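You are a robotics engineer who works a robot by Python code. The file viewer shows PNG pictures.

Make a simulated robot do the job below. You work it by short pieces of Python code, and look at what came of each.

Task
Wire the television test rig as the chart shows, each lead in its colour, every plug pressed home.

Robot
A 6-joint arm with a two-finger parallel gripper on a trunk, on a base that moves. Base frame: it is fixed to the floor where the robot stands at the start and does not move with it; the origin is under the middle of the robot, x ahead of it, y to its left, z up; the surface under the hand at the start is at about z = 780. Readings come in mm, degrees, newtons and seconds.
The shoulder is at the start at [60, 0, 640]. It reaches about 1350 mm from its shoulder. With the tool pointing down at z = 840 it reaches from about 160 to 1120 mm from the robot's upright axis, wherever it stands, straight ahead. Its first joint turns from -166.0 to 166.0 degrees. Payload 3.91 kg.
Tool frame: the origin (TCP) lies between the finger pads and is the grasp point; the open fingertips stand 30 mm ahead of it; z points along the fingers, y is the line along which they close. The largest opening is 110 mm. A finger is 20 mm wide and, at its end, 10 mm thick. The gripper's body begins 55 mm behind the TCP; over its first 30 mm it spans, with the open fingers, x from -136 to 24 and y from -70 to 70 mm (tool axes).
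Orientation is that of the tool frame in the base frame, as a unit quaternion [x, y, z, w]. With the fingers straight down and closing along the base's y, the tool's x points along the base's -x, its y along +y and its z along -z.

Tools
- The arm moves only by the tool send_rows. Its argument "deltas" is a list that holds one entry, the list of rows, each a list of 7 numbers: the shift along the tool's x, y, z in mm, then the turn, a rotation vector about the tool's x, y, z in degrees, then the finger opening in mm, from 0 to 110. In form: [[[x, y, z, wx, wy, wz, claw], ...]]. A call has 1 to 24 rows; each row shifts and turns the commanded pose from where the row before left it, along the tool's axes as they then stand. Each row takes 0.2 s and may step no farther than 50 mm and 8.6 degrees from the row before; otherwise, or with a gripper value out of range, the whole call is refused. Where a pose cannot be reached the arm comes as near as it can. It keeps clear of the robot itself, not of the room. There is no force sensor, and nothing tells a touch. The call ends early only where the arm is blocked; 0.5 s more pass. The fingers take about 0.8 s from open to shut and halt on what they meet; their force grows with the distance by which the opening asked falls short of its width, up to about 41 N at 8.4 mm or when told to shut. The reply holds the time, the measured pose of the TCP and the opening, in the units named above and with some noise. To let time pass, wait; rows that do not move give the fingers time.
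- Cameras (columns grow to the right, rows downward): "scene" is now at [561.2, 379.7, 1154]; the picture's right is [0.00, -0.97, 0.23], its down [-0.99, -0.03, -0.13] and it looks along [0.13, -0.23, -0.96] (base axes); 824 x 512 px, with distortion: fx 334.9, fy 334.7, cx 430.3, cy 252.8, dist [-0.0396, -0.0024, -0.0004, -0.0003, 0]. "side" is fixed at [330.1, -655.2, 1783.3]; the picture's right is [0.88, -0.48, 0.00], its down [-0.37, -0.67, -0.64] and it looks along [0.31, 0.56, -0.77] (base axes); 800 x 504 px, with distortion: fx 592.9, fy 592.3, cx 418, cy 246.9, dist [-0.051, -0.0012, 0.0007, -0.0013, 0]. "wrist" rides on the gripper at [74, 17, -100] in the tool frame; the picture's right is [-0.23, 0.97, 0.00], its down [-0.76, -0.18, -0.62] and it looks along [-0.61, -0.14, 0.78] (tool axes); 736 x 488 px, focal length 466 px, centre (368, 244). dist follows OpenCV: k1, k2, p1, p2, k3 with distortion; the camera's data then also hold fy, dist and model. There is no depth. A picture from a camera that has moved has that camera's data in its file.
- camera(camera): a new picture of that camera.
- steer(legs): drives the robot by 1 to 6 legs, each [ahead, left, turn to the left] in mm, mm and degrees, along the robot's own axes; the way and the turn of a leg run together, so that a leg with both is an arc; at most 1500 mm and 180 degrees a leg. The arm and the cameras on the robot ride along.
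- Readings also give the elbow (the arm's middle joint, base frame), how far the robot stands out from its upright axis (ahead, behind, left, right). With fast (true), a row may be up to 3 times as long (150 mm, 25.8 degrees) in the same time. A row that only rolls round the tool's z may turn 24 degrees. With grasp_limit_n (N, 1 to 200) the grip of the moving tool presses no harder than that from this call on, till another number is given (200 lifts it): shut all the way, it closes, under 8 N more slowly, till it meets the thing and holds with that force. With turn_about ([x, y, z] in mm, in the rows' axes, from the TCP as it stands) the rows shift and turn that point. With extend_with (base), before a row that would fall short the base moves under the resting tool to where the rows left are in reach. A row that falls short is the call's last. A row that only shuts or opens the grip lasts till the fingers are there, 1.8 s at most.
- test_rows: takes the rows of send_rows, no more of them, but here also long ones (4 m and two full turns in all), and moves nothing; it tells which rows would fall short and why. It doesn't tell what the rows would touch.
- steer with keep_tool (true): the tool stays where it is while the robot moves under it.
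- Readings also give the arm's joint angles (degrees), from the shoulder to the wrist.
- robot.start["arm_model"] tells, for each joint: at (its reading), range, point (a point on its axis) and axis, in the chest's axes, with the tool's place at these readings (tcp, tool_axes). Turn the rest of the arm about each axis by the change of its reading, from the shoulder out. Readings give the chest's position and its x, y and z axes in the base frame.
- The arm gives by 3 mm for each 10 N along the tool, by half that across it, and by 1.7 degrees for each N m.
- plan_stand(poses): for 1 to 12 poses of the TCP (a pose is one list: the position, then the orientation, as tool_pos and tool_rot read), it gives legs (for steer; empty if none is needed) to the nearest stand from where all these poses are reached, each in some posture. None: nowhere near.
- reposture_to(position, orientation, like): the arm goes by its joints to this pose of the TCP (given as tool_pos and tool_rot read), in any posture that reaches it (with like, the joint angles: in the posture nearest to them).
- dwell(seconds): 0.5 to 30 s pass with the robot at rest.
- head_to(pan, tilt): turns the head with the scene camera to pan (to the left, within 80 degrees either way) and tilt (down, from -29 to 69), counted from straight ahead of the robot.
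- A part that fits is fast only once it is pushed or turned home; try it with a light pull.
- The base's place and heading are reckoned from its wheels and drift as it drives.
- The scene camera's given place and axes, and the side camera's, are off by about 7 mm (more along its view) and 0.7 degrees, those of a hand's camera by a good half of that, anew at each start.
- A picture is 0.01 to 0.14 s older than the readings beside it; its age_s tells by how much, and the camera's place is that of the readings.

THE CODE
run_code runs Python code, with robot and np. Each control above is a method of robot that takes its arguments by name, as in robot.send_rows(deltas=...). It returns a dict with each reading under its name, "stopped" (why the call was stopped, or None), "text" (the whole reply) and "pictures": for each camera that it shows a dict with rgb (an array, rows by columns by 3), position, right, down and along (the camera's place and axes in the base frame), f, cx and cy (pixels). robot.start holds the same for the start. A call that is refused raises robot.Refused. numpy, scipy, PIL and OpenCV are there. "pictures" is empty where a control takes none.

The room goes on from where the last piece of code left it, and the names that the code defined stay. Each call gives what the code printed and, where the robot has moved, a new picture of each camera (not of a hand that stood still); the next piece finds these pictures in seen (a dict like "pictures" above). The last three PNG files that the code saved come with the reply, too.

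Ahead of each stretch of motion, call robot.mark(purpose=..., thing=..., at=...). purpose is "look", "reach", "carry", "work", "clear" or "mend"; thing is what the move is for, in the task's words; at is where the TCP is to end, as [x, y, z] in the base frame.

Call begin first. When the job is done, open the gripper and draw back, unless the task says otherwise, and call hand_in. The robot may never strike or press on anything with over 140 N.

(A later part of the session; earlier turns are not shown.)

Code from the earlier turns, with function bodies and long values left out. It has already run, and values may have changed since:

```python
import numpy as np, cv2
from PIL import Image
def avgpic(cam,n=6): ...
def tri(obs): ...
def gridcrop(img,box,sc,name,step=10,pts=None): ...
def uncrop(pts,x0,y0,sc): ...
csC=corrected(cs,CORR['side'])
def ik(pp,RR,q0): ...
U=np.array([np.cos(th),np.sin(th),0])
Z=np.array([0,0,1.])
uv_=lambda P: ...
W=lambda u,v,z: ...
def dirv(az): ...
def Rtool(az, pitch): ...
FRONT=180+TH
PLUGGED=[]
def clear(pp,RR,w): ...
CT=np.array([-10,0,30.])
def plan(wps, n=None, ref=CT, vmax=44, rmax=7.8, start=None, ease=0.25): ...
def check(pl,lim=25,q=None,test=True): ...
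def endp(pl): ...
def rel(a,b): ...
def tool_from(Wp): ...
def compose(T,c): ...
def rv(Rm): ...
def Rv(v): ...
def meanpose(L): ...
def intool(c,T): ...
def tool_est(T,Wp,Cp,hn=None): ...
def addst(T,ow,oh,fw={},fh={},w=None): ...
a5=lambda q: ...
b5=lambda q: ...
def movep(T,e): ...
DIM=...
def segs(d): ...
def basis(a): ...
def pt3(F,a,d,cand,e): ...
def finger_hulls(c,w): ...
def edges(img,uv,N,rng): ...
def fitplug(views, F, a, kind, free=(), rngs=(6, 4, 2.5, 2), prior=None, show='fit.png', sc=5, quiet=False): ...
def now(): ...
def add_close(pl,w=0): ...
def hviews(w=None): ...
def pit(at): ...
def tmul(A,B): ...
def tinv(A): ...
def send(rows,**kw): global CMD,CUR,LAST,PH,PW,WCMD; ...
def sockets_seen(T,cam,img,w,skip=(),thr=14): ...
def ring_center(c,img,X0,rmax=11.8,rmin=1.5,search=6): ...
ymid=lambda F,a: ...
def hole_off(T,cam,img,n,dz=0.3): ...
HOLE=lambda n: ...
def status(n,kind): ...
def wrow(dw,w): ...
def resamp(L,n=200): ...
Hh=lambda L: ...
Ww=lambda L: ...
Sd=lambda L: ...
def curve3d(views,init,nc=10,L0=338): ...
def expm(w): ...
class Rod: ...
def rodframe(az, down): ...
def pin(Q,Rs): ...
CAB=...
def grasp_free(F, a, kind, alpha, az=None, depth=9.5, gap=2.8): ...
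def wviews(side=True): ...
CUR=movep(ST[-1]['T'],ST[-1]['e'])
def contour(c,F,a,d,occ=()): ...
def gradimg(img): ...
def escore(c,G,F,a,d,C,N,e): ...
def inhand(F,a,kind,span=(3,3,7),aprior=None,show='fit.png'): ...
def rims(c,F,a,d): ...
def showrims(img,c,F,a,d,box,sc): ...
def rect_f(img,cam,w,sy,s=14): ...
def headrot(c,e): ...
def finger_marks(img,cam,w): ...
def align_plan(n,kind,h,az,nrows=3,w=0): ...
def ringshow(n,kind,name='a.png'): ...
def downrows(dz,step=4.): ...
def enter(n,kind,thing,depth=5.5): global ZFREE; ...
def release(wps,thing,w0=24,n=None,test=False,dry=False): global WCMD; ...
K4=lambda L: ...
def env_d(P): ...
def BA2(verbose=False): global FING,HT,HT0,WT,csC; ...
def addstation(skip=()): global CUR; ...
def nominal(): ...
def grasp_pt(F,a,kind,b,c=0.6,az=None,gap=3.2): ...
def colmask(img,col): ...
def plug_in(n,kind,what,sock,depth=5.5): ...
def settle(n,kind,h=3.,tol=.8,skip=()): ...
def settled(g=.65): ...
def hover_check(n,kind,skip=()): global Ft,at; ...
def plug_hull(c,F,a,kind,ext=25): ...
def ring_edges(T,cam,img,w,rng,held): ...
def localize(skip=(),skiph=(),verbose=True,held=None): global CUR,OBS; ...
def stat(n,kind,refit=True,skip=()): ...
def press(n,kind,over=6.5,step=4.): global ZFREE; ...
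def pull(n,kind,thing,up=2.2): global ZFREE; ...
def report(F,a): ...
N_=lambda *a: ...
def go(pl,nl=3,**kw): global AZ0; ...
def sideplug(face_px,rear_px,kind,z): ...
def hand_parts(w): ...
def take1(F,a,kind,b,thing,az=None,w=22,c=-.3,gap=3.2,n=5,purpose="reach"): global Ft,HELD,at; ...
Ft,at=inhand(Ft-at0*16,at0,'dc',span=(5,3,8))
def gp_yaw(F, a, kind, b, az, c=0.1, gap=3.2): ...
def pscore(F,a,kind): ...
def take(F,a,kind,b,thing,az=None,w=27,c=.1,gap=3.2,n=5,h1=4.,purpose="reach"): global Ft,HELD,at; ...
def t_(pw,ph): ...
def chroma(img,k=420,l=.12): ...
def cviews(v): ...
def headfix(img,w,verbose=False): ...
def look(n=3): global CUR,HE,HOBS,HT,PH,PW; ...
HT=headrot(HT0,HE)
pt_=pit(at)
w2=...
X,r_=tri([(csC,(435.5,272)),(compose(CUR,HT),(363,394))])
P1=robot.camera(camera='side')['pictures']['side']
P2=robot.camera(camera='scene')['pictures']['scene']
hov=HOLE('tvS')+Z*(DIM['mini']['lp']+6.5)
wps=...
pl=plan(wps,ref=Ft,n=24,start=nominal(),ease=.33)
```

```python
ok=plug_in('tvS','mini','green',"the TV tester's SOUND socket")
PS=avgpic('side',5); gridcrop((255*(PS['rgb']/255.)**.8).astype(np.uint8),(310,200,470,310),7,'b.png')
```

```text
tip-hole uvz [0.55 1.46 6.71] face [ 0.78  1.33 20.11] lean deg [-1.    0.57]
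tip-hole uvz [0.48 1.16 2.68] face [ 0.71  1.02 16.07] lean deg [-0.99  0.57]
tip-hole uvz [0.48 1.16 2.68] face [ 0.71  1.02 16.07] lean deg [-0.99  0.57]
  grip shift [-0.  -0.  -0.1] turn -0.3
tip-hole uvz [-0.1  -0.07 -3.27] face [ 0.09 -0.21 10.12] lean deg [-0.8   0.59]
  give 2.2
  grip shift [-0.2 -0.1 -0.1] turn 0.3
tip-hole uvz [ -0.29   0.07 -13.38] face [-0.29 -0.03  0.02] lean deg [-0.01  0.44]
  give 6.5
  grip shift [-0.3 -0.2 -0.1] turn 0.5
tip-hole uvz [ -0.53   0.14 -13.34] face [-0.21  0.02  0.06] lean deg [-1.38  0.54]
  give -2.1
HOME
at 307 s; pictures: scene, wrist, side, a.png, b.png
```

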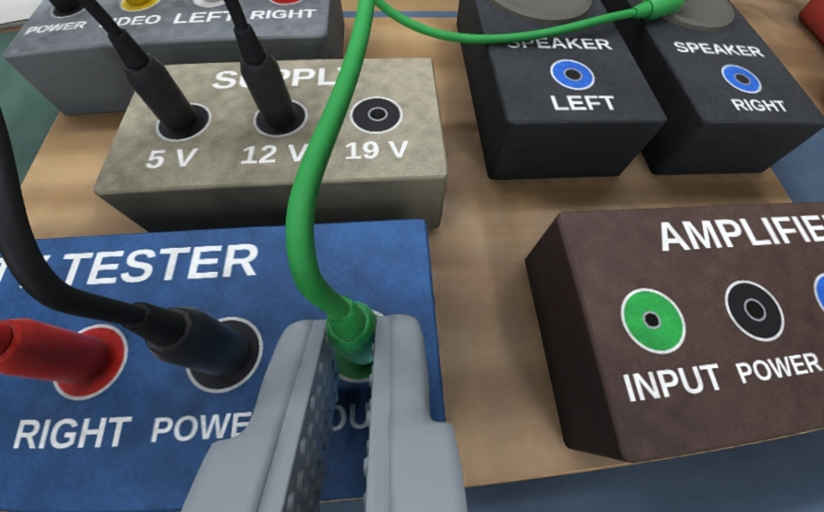

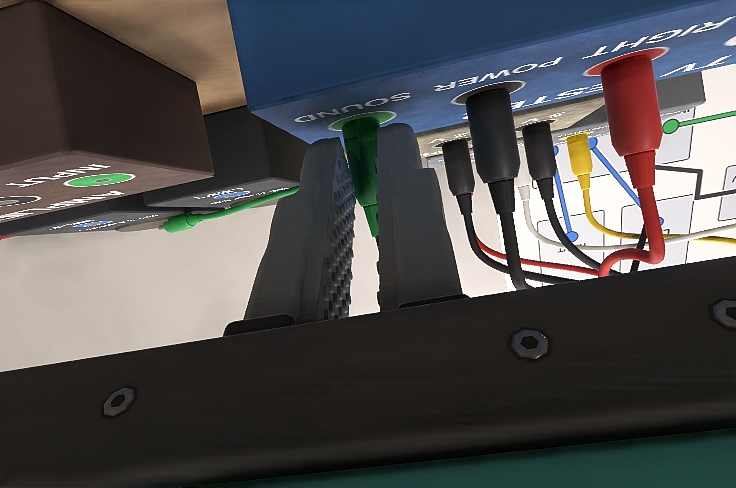

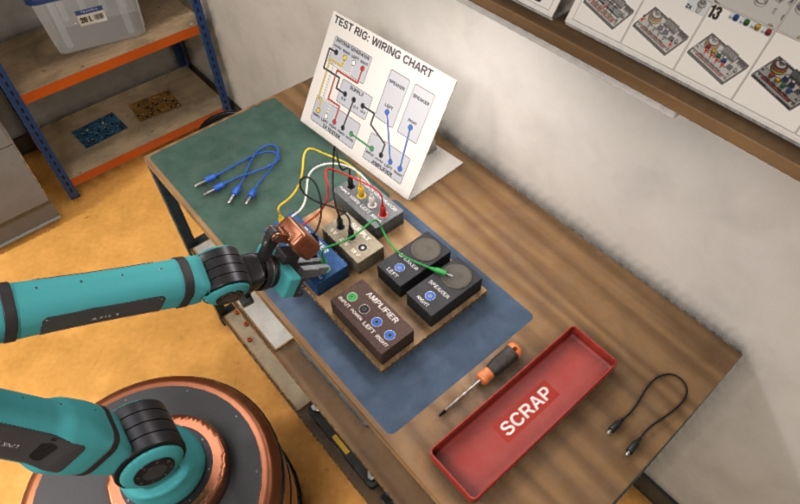

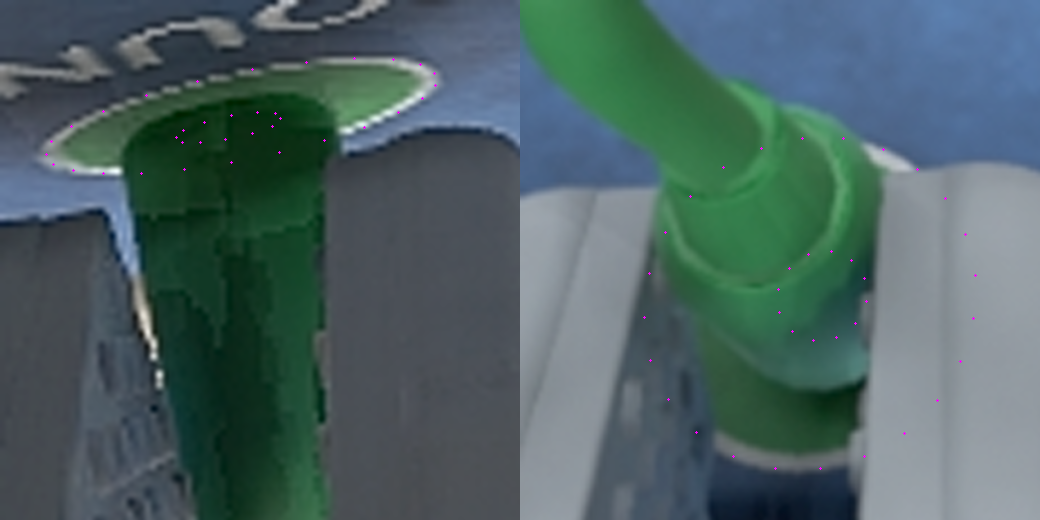

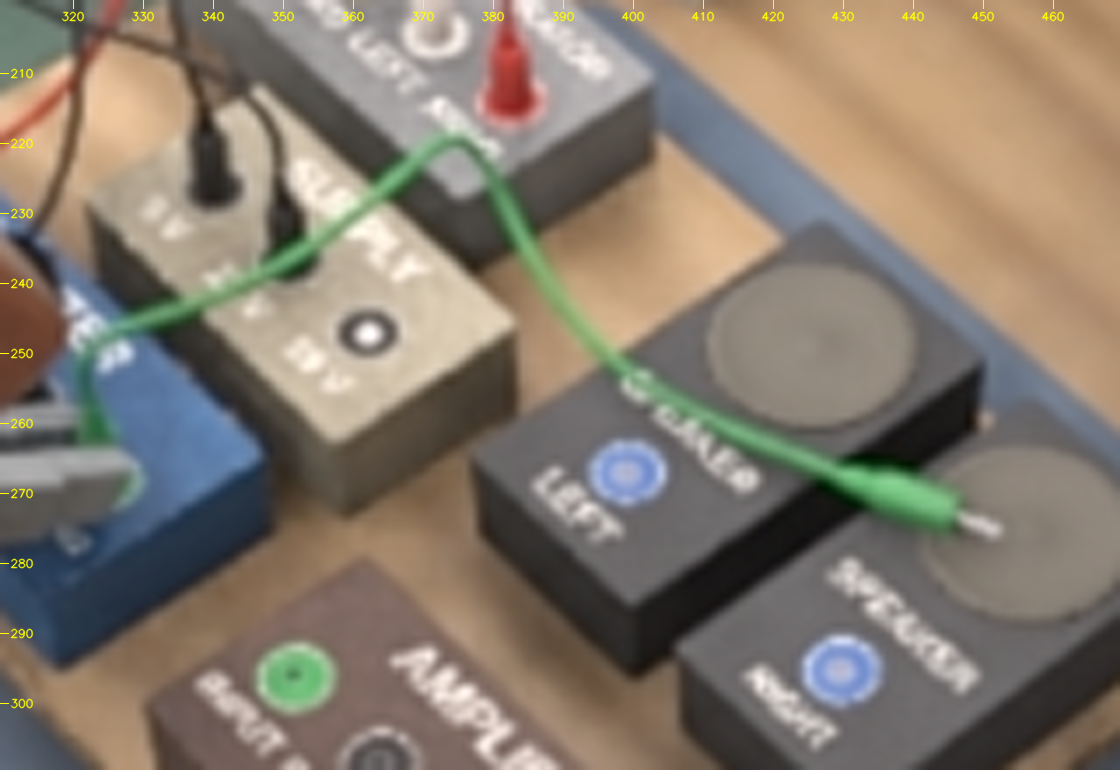

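```python
PLUGGED.append('tvS'); HELD=None
F,a=sideplug((446.3,273),(434,269),'mini',843)
cH=compose(CUR,HT); cW=compose(CUR,WT)
print(tri([(csC,(446.3,273)),(cH,(682,3))]))
Ls=uncrop([(92,420),(88,365),(120,330),(220,295),(320,237),(400,170),(452,141),(490,170),(540,275),(615,365),(720,425),(830,472)],310,200,7)
Lh1=np.array([(335,305),(308,270),(300,225),(312,165),(340,95),(358,35),(366,2)],float)
Lh2=np.array([(380,2),(410,22),(460,37),(520,38),(575,28),(630,13)],float)
init=[W(525,-32,872),W(535,-30,897),W(580,-28,897),W(640,-25,885),W(665,-40,860),W(665,-90,840),W(672,-140,840),F-a*36]
X,e=curve3d([(csC,Ls),(cH,Lh1),(cH,Lh2)],init,nc=12,L0=320); print(e); print(np.round([uv_(p) for p in X[::7]]), np.linalg.norm(np.diff(X,axis=0),axis=1).sum())
CAB['green']=X[:88]
for azz in (275,285,295,305,315,325):
    C,az,_,_=grasp_pt(F,a,'mini',34,az=azz); Rm=Rtool(az,34); o=clear(C-Rm@CT,Rm,26); print(azz,{k:round(v,1) for k,v in o.items() if v<22})
```

```text
plug uvz [ 698.05 -208.8   843.  ] heading 305.5 up 0.0
(array([725.41, -58.88, 842.56]), [[-0.2, 0.9], [-0.9, -3.2]])
0.5116350564172365
[[ 525.  -33.  872.]
 [ 538.  -32.  893.]
 [ 563.  -40.  897.]
 [ 589.  -41.  897.]
 [ 596.  -28.  874.]
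 [ 606.  -26.  870.]
 [ 630.  -35.  888.]
 [ 655.  -32.  886.]
 [ 670.  -34.  865.]
 [ 670.  -49.  846.]
 [ 664.  -74.  839.]
 [ 664.  -99.  837.]
 [ 668. -124.  838.]
 [ 674. -149.  840.]
 [ 682. -172.  842.]] 366.737917874797
275 {('finger', 'sl'): np.float64(17.3), ('finger', 'sr'): np.float64(0.4), ('head', 'sl'): np.float64(13.1), ('head', 'cab_green'): np.float64(14.6), ('bracket', 'cab_red'): np.float64(19.3)}
285 {('finger', 'sl'): np.float64(18.8), ('finger', 'sr'): np.float64(0.4), ('head', 'sl'): np.float64(13.1), ('head', 'cab_green'): np.float64(8.4), ('bracket', 'cab_red'): np.float64(18.5), ('bracket', 'cab_green'): np.float64(21.5)}
295 {('finger', 'sl'): np.float64(15.4), ('finger', 'sr'): np.float64(0.4), ('head', 'sl'): np.float64(13.1), ('head', 'cab_green'): np.float64(8.0), ('bracket', 'cab_green'): np.float64(12.8)}
305 {('finger', 'sl'): np.float64(12.6), ('finger', 'sr'): np.float64(0.4), ('head', 'sl'): np.float64(13.1), ('head', 'cab_green'): np.float64(3.7), ('bracket', 'cab_green'): np.float64(12.8)}
315 {('finger', 'sl'): np.float64(9.6), ('finger', 'sr'): np.float64(0.4), ('head', 'sl'): np.float64(13.1), ('head', 'cab_green'): np.float64(8.8), ('bracket', 'cab_green'): np.float64(8.8)}
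325 {('finger', 'sl'): np.float64(7.3), ('finger', 'sr'): np.float64(0.4), ('head', 'sl'): np.float64(13.5), ('head', 'cab_green'): np.float64(17.7), ('bracket', 'cab_green'): np.float64(11.7)}
at 307 s; pictures: none, as the robot has not moved
```

```python
CAB['green']=resamp([W(525,-33,872),W(538,-32,895),W(580,-33,897),W(630,-33,890),W(662,-32,878),W(670,-49,846),W(664,-99,838),W(674,-149,840)],70)
C,az,_,_=grasp_pt(F,a,'mini',34,az=290)
P0=CUR[0]+CUR[1]@CT
wps=[(P0-42*U+27*Z,FRONT,-52,24),(W(480,-80,930),203,-33,30),(W(590,-190,935),250,2,30),(C+Z*42,az,34,30)]
pl=release(wps,"",n=23,dry=True,w0=21)
```

```text
rows 24 max step 28.0 8.1 qmin [ -8. -34. 102. -37.   9. -89.] qmax [ 11.   4. 145.  20.  80. -13.] dq [ 5.  4.  5.  5. 11.  8.] OK
  near: {('finger', 'plug_tvS'): (np.float64(1.6), 0), ('finger', 'tv'): (np.float64(4.2), 0), ('finger', 'plug_tvP'): (np.float64(9.4), 1), ('finger', 'cab_green'): (np.float64(12.6), 0), ('finger', 'cab_black2'): (np.float64(19.7), 1)}
at 307 s; pictures: none, as the robot has not moved
```

```python
robot.mark(purpose="reach",thing="green lead's second plug",at=endp(pl)); go(pl); localize()
F,a,_=fitplug(wviews(),F,a,'mini',rngs=(9,6,4,2.5,2)); report(F,a)
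```

```text
t 312.0 pos [711.99 -32.97 911.9 ] err [-0.5   0.33  1.54] vs cmd [-2.08  0.5  -0.44] rot err [ 0.41 -0.49  0.01] w 29.9 q [ -6.8   3.5 106.5 -36.4  65.6 -88.8]
loc [-0.42 -0.4   0.77 -0.05  0.02 -0.  ] pts [36, 36] med px 0.44 inl 0.72 bias [-0.51  0.02] ['spR']
fit F [726.76 -56.64 840.83] axis [ 0.59 -0.81 -0.02] n [105, 146] med res px 0.52 {}
plug uvz [ 698.68 -207.9   840.83] heading 305.9 up -1.1
at 312 s; pictures: scene, wrist, side, fit.png
```

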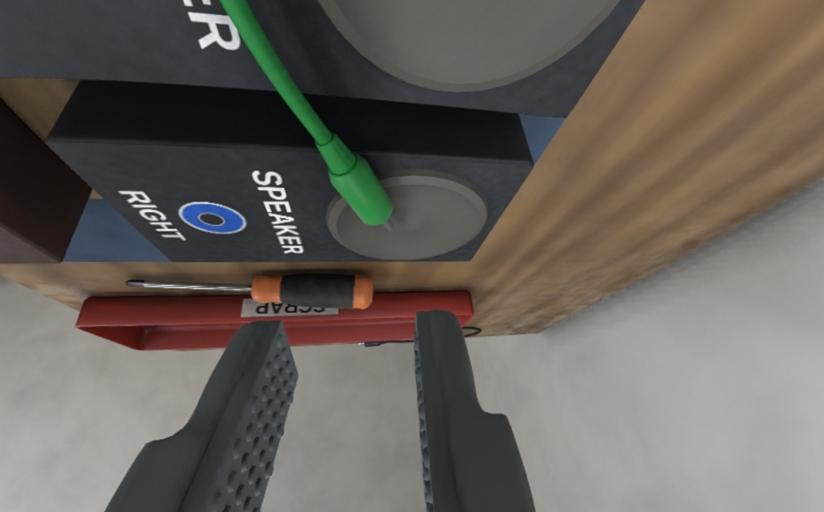

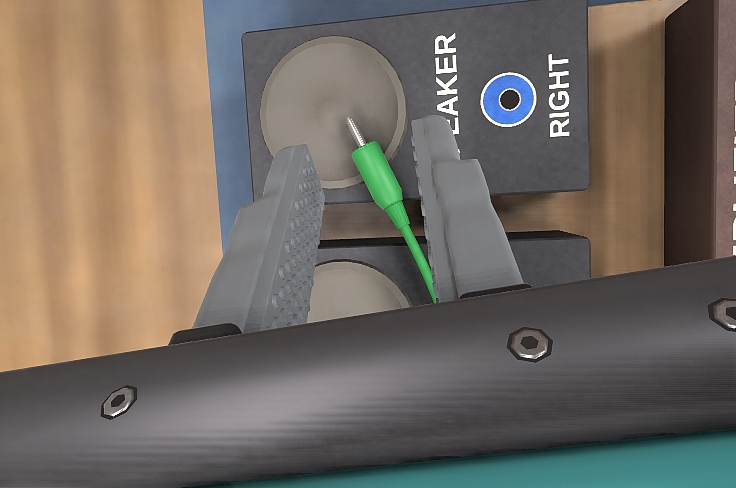

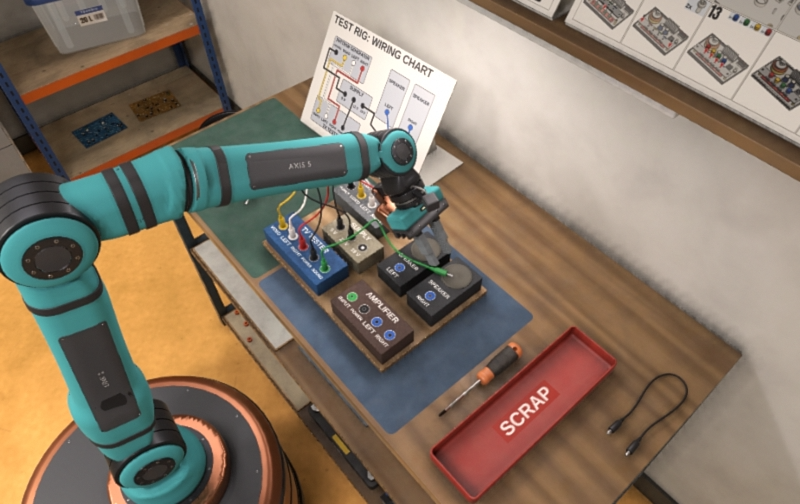

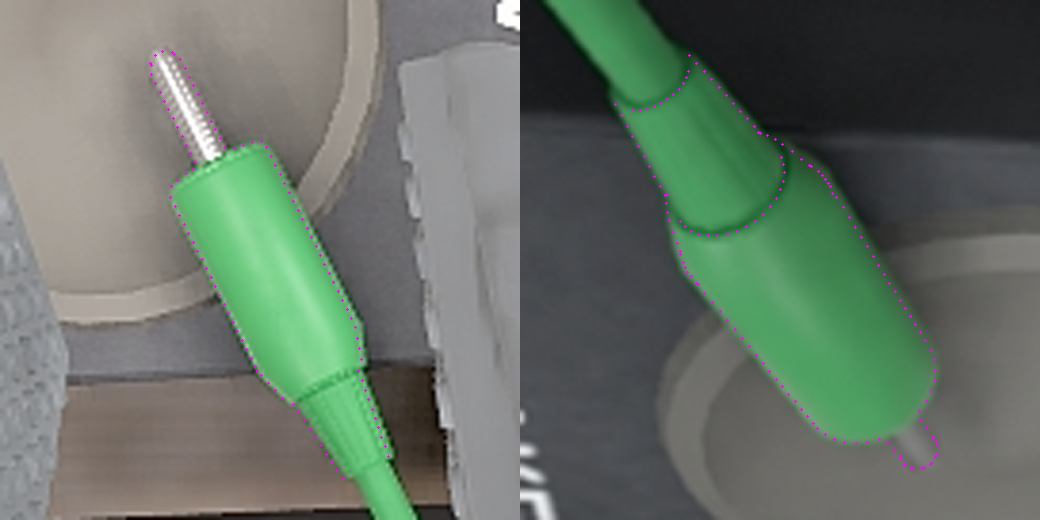

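```python
take(F,a,'mini',34,"green lead's second plug",az=292,w=27,c=-.7)
```

```text
rows 5 max step 11.6 0.5 qmin [ -7.   4. 107. -38.  61. -89.] qmax [ -7.   5. 110. -37.  65. -87.] dq [0. 0. 1. 0. 1. 0.] OK
  near: {('finger', 'sr'): (np.float64(1.1), 4), ('head', 'cab_green'): (np.float64(8.2), 4)}
t 313.4 pos [712.88 -31.94 870.25] err [-0.1   0.25  1.14] vs cmd [-2.39  0.16  2.02] rot err [ 0.08  0.1  -0.02] w 28.3 q [ -6.9   4.6 109.8 -37.8  61.5 -87.7]
seen shift [0.17 0.45 0.52] score 1.55 1.58
last step [ 0.24  0.09 -4.97]
w 10.2
grid [11.37  0.   36.38] 55.9 1.51 refined [11.62 -0.02 36.44] 56.3 yaw 0.3
corner gap 4.9 depth 6.6
at 314 s; pictures: scene, wrist, side, fit2.png, fit.png
```

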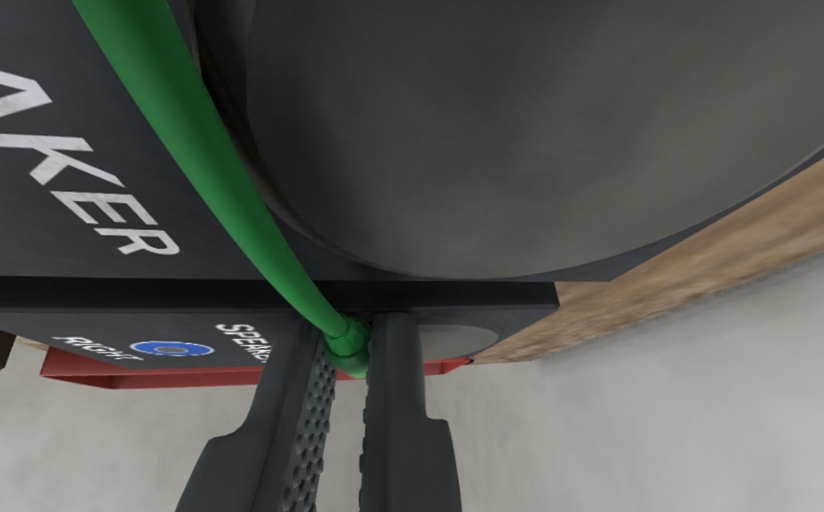

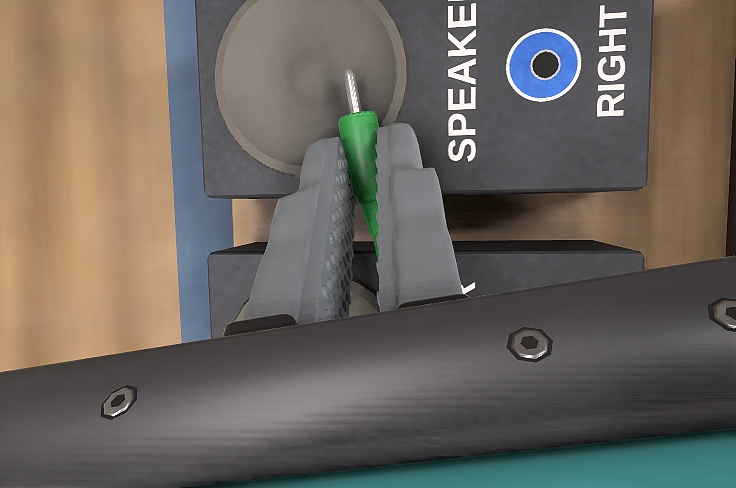

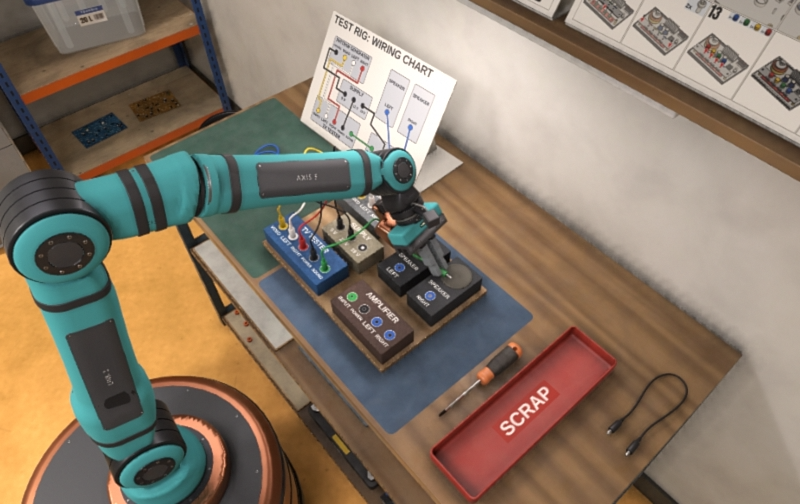

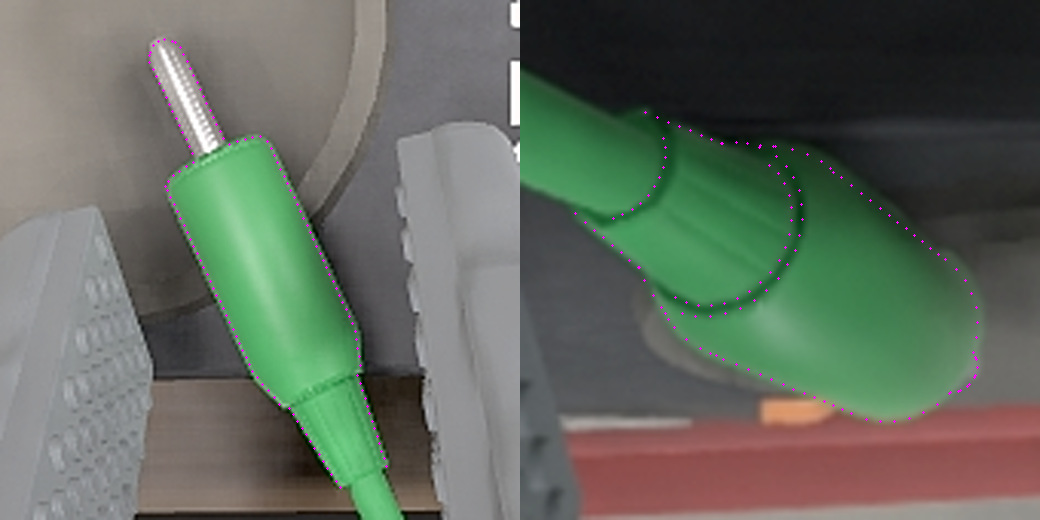

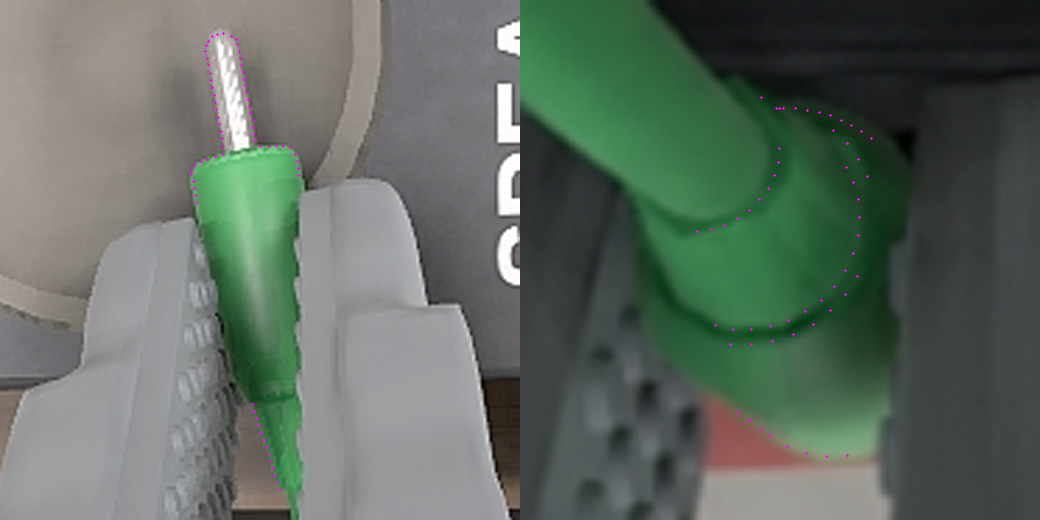

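```python
pt_=pit(at); CAB.pop('green',None)
hov=HOLE('amI')+Z*(DIM['mini']['lp']+6.5)
wps=[(W(692,-203,885),292,17,0),(W(640,-185,965),292,-18,0),(W(555,-150,1005),291,-47,0),(W(517,-125,950),290,pt_,0),(W(523,-123,892),290,pt_,0),(hov,290,pt_,0)]
pl=plan(wps,ref=Ft,n=24,start=nominal(),ease=.25); check(pl,test=False,lim=25)
```

```text
rows 24 max step 34.5 6.1 qmin [  -7.   -1.   94.  -37.   61. -137.] qmax [ 20.   5. 116.  42. 110. -88.] dq [2. 1. 5. 7. 4. 5.] OK
  near: {('finger', 'sr'): (np.float64(-1.3), 0), ('head', 'sl'): (np.float64(12.2), 0), ('finger', 'sl'): (np.float64(17.1), 0), ('bracket', 'cab_red'): (np.float64(22.9), 0), ('finger', 'am'): (np.float64(24.8), 23)}
at 314 s; pictures: none, as the robot has not moved
```

```python
robot.mark(purpose="carry",thing="green lead, second plug to the amplifier's INPUT socket",at=endp(pl)); go(pl)
hover_check('amI','mini')
```

```text
t 319.4 pos [548.11 -30.39 885.01] err [ 1.06  3.   -0.26] vs cmd [-0.54  2.2   1.14] rot err [ 0.34 -0.1  -0.35] w 10.1 q [  19.5    2.9  116.7   41.3  100.5 -137. ]
grid [11.95 -0.02 36.4 ] 57.8 1.54 refined [11.91 -0.08 36.28] 58.0 yaw 0.4
loc [-0.28 -0.39 -1.    0.39  0.04  0.2 ] pts [132, 210] med px 0.3 inl 0.82 bias [-0.2 -0.1] ['amI', 'amP', 'pgL', 'pgR', 'pgV', 's12', 's19', 's5', 'spL', 'tvL', 'tvP', 'tvR', 'tvS']
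tip-hole uvz [1.59 2.23 5.35] face [ 1.58  2.47 18.75] lean deg [ 0.05 -1.  ]
at 319 s; pictures: scene, wrist, side, fit.png, a.png
```

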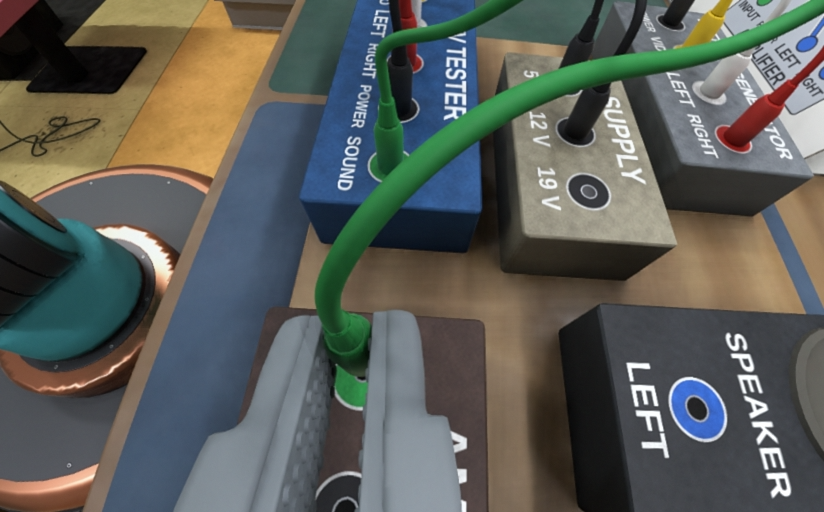

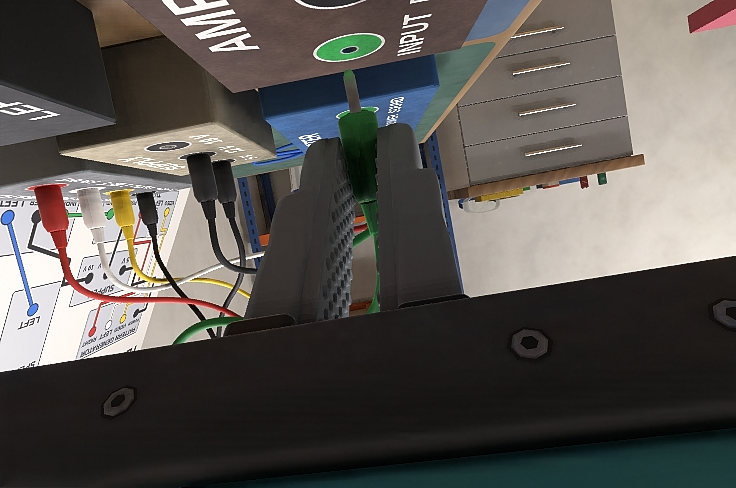

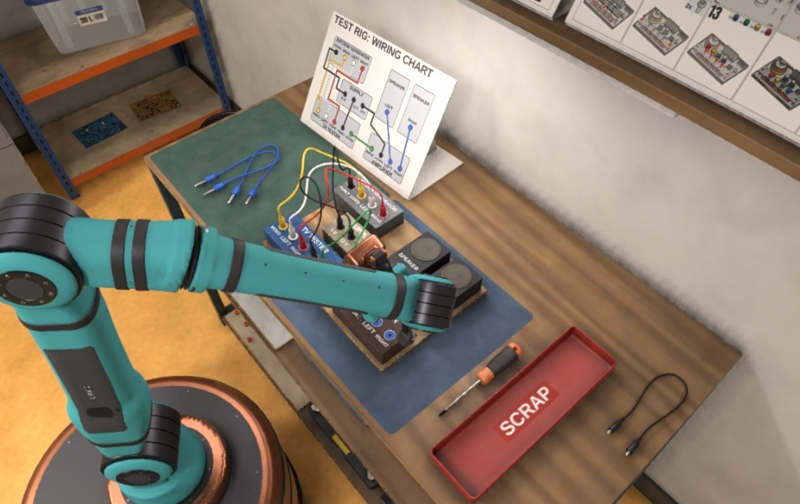

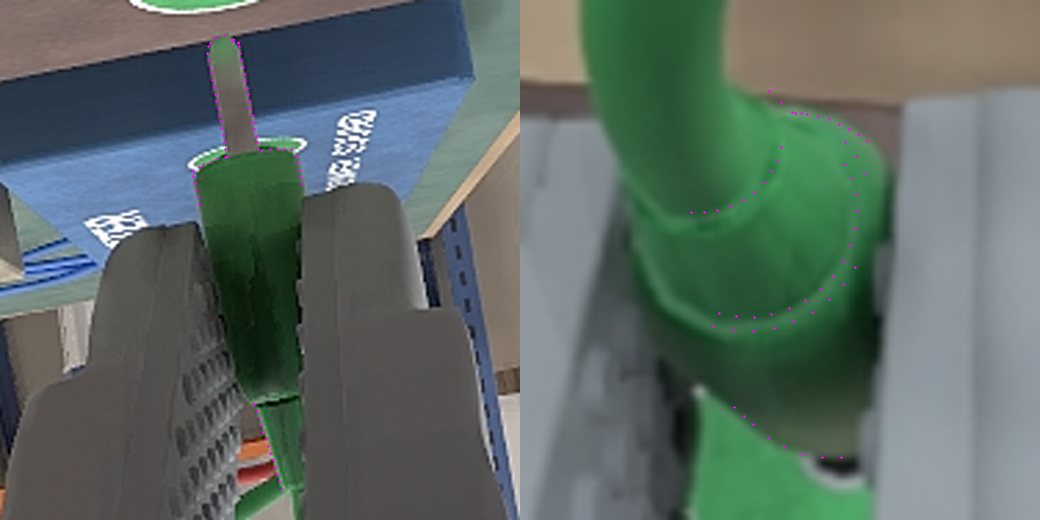

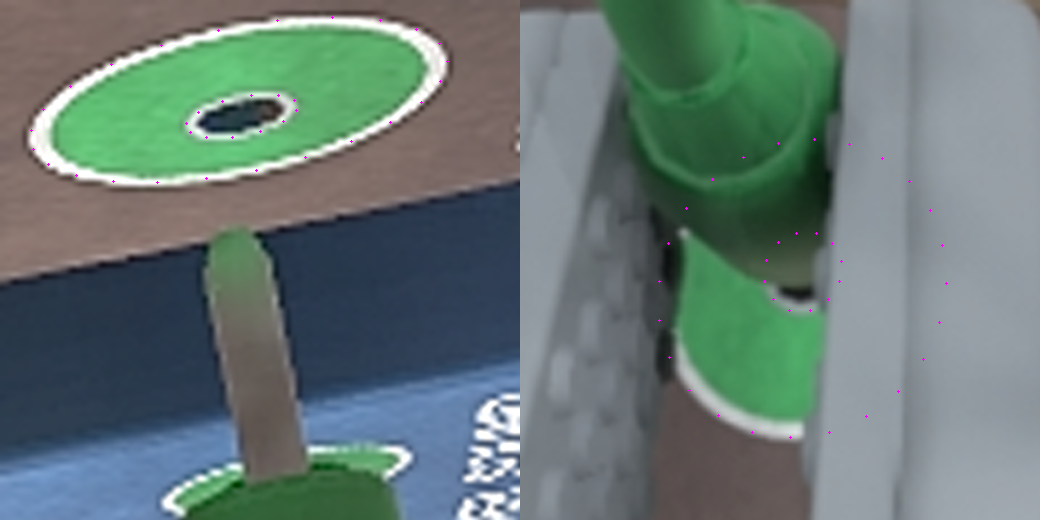

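```python
ok=plug_in('amI','mini','green',"the amplifier's INPUT socket")
PS=avgpic('side',5); gridcrop((255*(PS['rgb']/255.)**.8).astype(np.uint8),(280,160,420,300),7,'b.png')
```

```text
tip-hole uvz [1.59 2.23 5.35] face [ 1.58  2.47 18.75] lean deg [ 0.05 -1.  ]
tip-hole uvz [0.07 0.95 4.04] face [ 0.05  1.18 17.44] lean deg [ 0.09 -0.99]
tip-hole uvz [0.07 0.95 4.04] face [ 0.05  1.18 17.44] lean deg [ 0.09 -0.99]
  grip shift [ 0.   0.  -0.1] turn -0.0
tip-hole uvz [-0.17 -0.2  -4.05] face [-0.22 -0.01  9.35] lean deg [ 0.21 -0.82]
  give 1.5
  grip shift [-0.1 -0.1 -0.2] turn -0.1
tip-hole uvz [ -0.09  -0.1  -13.3 ] face [-0.13 -0.05  0.1 ] lean deg [ 0.16 -0.22]
  give 6.6
  grip shift [-0.  -0.1 -0.1] turn -0.2
tip-hole uvz [ -0.11  -0.25 -13.33] face [-0.1  -0.01  0.06] lean deg [-0.05 -1.03]
  give -2.1
HOME
at 323 s; pictures: scene, wrist, side, a.png, b.png
```

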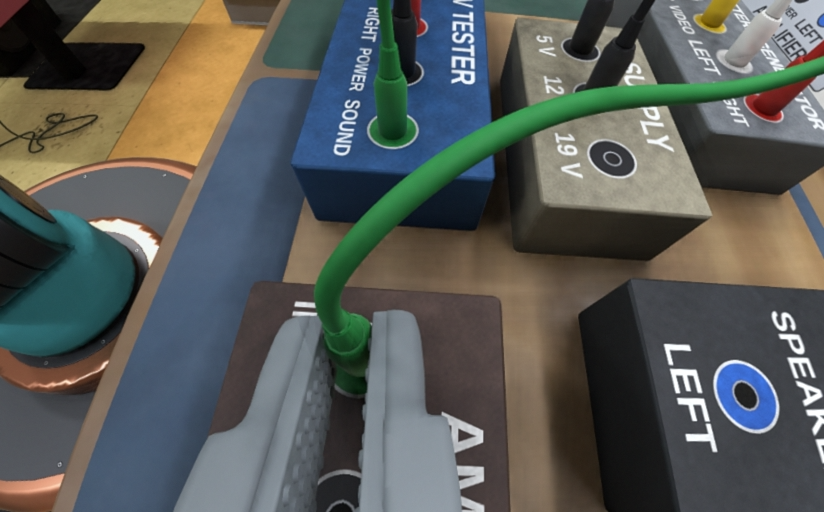

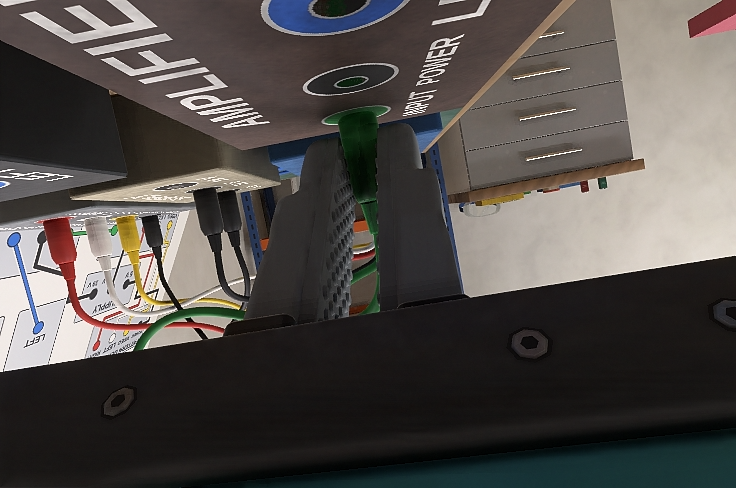

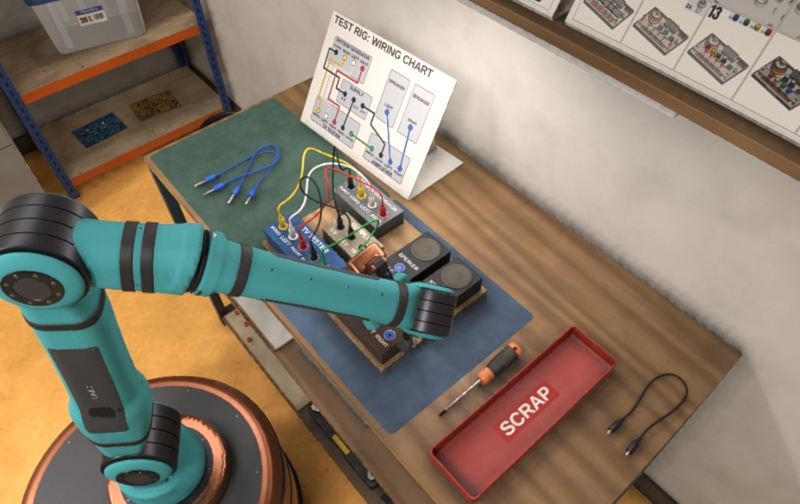

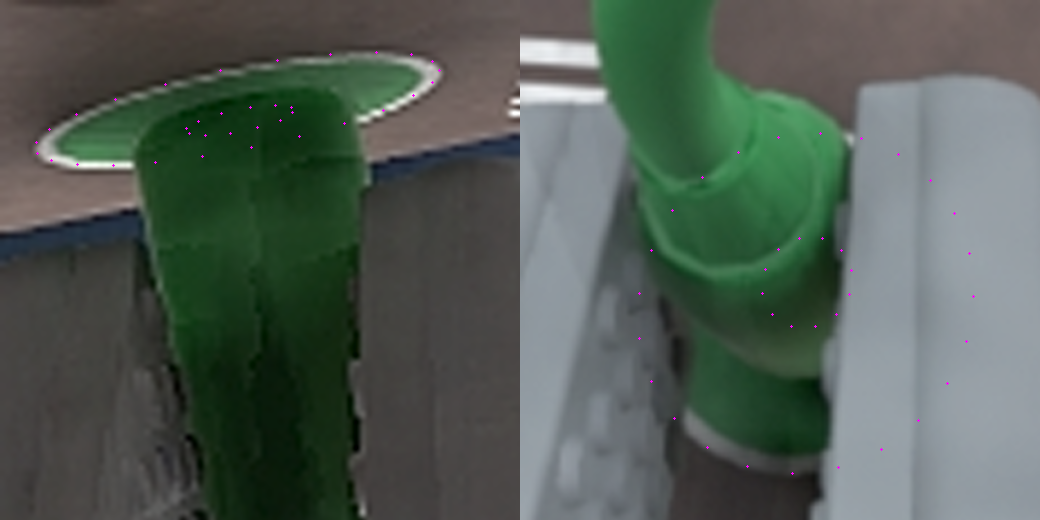

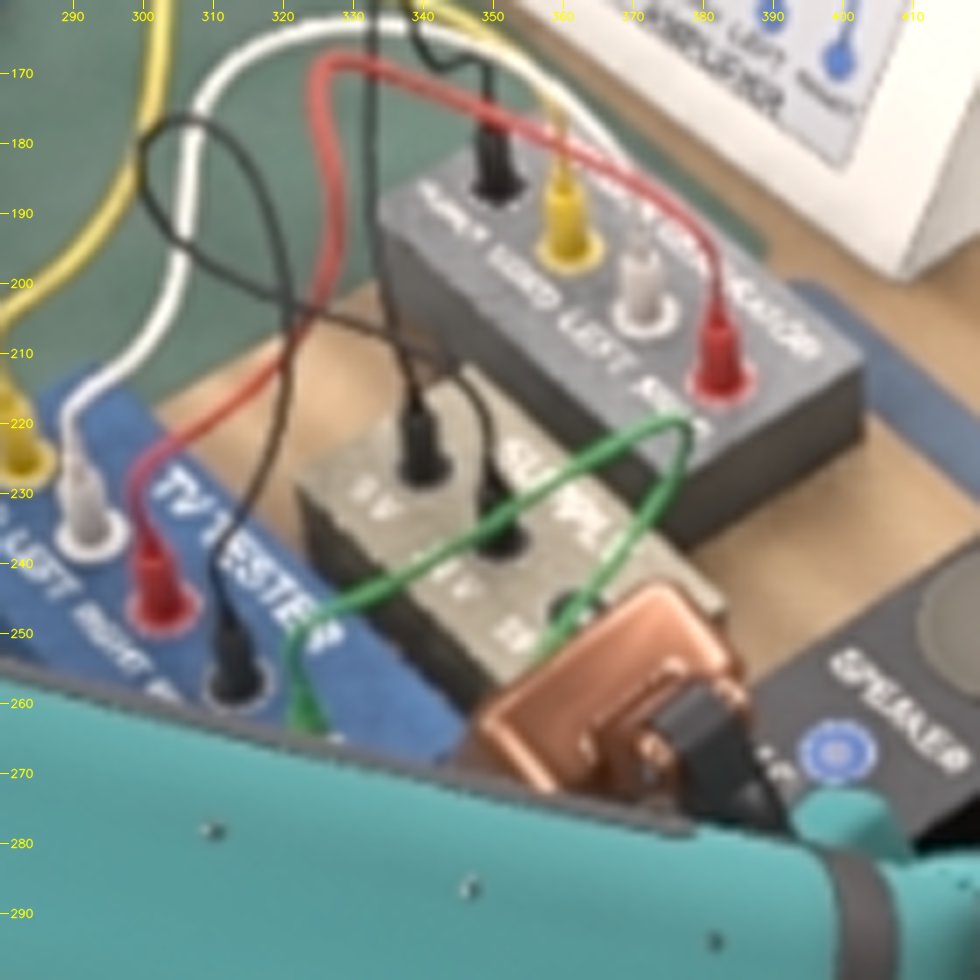

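```python
PLUGGED.append('amI'); HELD=None
CAB['green']=resamp([W(525,-32,872),W(535,-32,897),W(580,-32,905),W(630,-38,915),W(640,-60,918),W(600,-90,912),W(545,-115,903),W(525,-123,872)],70)
gridcrop(PS['rgb'],(590,365,700,465),9,'a.png')
```

```text
at 323 s; pictures: a.png
```

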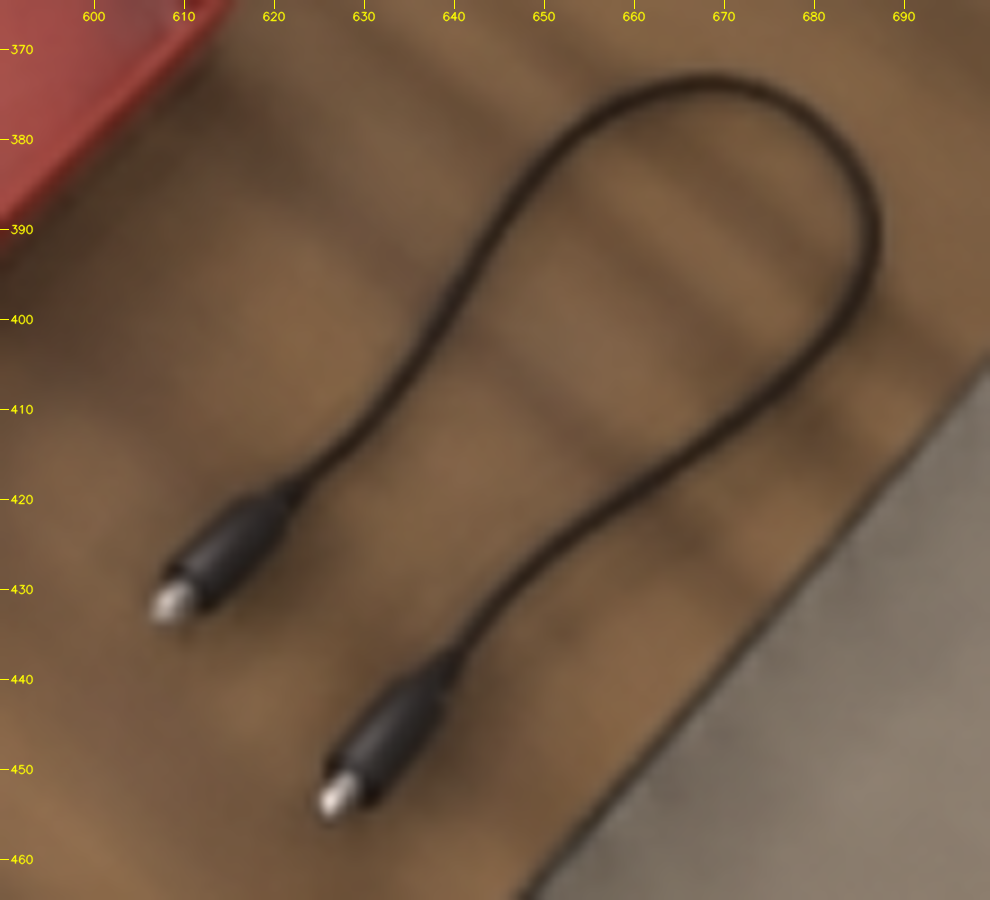

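```python
F,a=sideplug((610.3,430.2),(619,421.3),'dc',786.3)
C,az,_,_=grasp_pt(F,a,'dc',34); print(az)
Rm=Rtool(az,34); o=clear(C-Rm@CT,Rm,26); print({k:round(v,1) for k,v in o.items() if v<30}, ik(C-Rm@CT,Rm,N_(35,30,70,-20,100,-30)))
P0=CUR[0]+CUR[1]@CT; h=dirv(290)
wps=[(P0+h*48+30*Z,288,-54,26),(W(570,-300,925),255,-28,30),(W(660,-500,905),205,12,30),(C+Z*43,az,34,30)]
pl=release(wps,"",n=23,dry=True,w0=21)
```

```text
plug uvz [ 710.84 -624.21  786.3 ] heading 189.1 up 0.0
189.1257268056255
{('finger', 'table'): np.float64(0.6), ('head', 'table'): np.float64(13.3)} (array([ 25.71,  46.01,  52.69, -19.76, 109.17, -36.71]), np.float64(2.604892696897332e-13))
rows 24 max step 45.2 8.5 qmin [  20.    2.   49.  -20.   75. -139.] qmax [ 28.  46. 118.  41. 113. -38.] dq [2. 6. 7. 5. 6. 9.] OK
  near: {('finger', 'plug_amI'): (np.float64(1.4), 0), ('finger', 'am'): (np.float64(5.0), 0), ('finger', 'cab_green'): (np.float64(10.9), 0), ('wcam', 'am'): (np.float64(14.6), 0)}
at 323 s; pictures: none, as the robot has not moved
```

```python
assert np.linalg.norm(np.array(pl['rows'])[:,3:6],axis=1).max()<8.58
robot.mark(purpose="reach",thing="third black lead's first plug",at=endp(pl)); go(pl)
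F,a,_=fitplug(wviews(),F,a,'dc',rngs=(9,6,4,2.5,2)); report(F,a)
PS=avgpic('side',5); gridcrop((255*(PS['rgb']/255.)**.8).astype(np.uint8),(280,180,420,320),7,'b.png')
```

```text
t 329.1 pos [ 856.13 -456.29  858.85] err [2.21 0.36 4.79] vs cmd [-0.85  0.7  -1.34] rot err [-0.38  0.12  0.28] w 30.2 q [ 25.7  45.1  48.7 -20.8 113.3 -38.6]
fit F [ 827.07 -462.09  786.86] axis [-0.98 -0.17 -0.01] n [101, 148] med res px 0.39 {}
plug uvz [ 711.67 -625.37  786.86] heading 190.0 up -0.6
at 329 s; pictures: scene, wrist, side, fit.png, b.png
```

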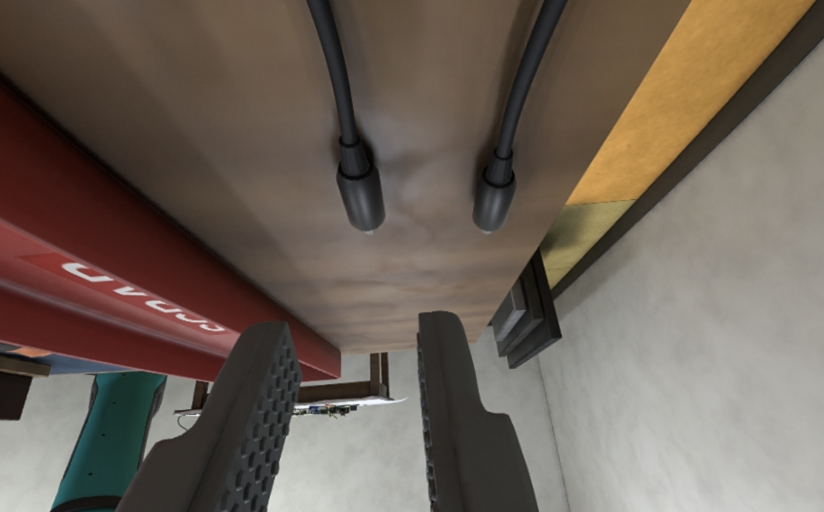

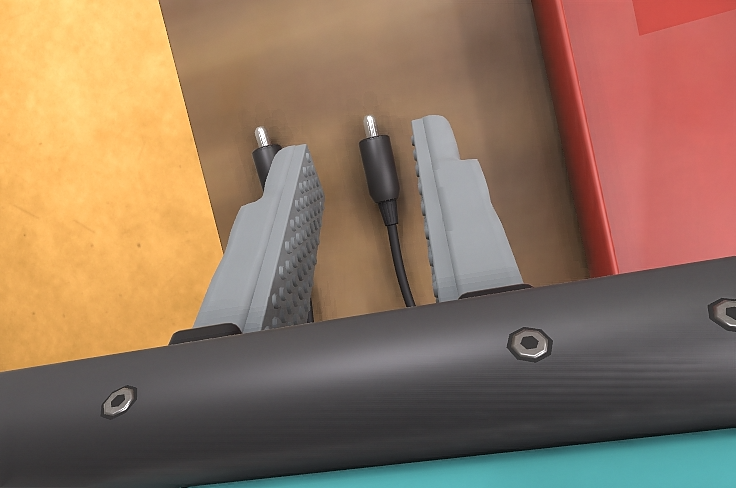

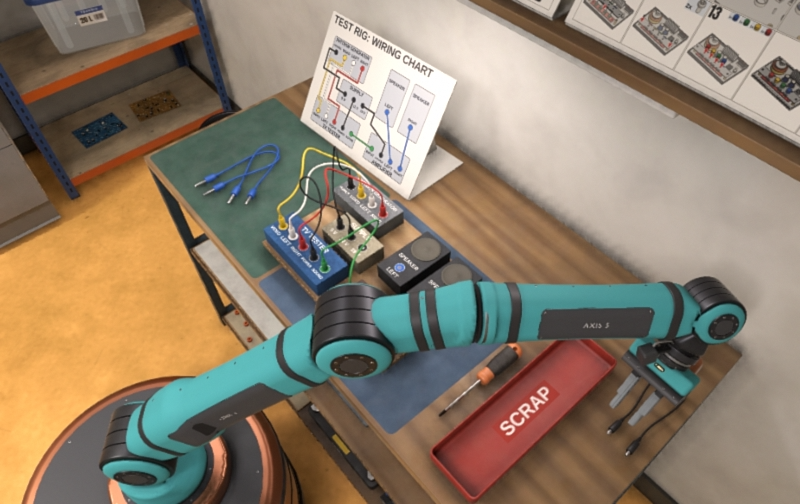

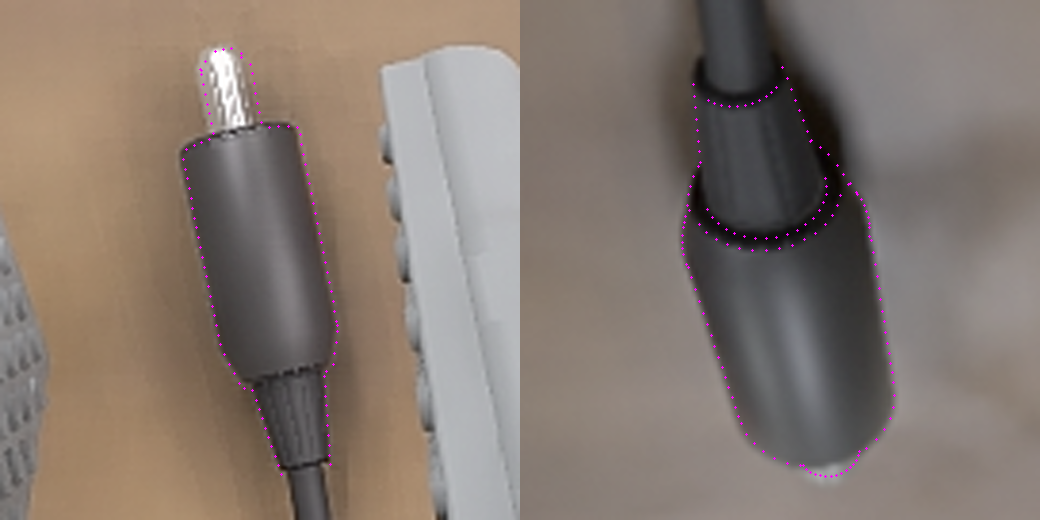

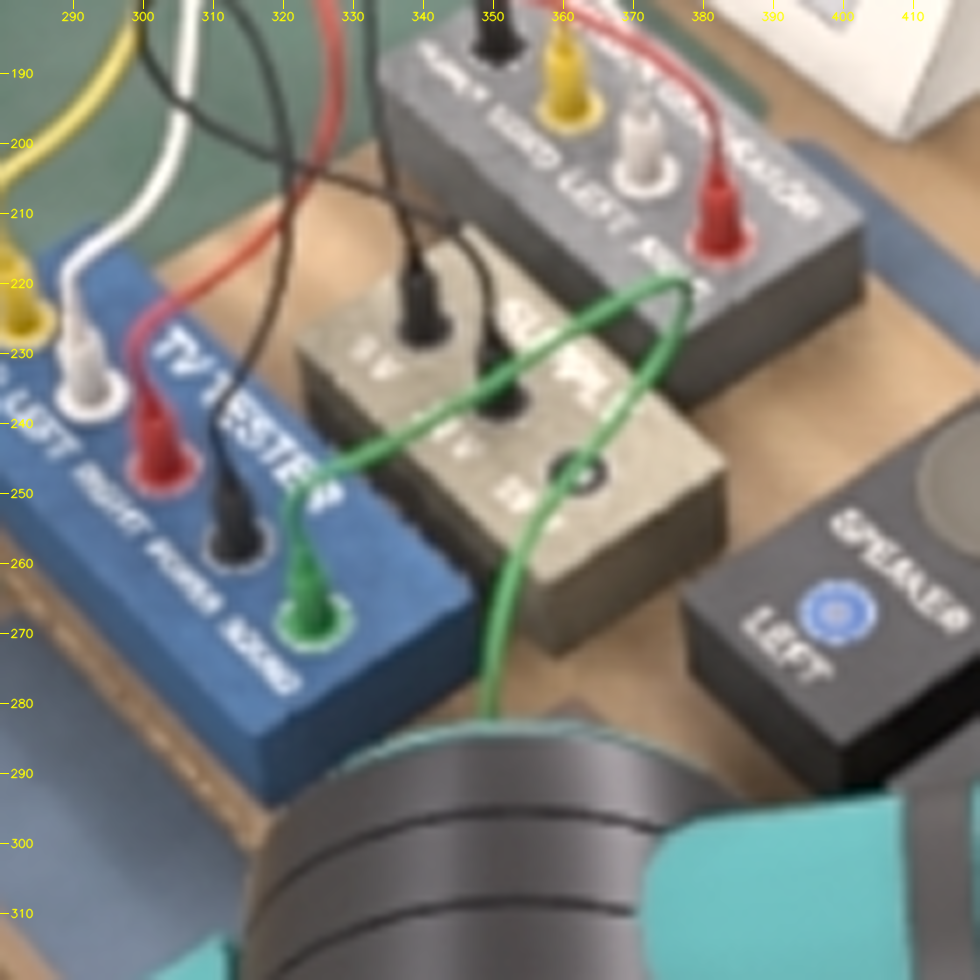

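```python
a[2]=0; a/=np.linalg.norm(a); F[2]=786.4
take(F,a,'dc',35,"third black lead's first plug",w=26,c=-.4)
```

```text
rows 5 max step 12.0 0.3 qmin [ 26.  46.  48. -21. 110. -39.] qmax [ 26.  46.  52. -21. 113. -38.] dq [0. 0. 1. 0. 1. 0.] OK
  near: {('finger', 'table'): (np.float64(3.7), 4)}
t 330.5 pos [ 854.78 -456.7   814.49] err [-0.45  0.42  0.48] vs cmd [-1.65  0.92 -0.03] rot err [-0.1  -0.14 -0.11] w 27.1 q [ 25.6  45.4  52.9 -20.7 109.6 -37.5]
seen shift [-0.42 -0.2   0.22] score 1.53 1.48
last step [-0.07 -0.42 -4.56]
w 11.2
grid [ 9.26  0.   36.69] 56.5 1.37 refined [ 9.24 -0.16 36.62] 56.7 yaw 0.1
corner gap 3.0 depth 5.0
at 331 s; pictures: scene, wrist, side, fit2.png, fit.png
```

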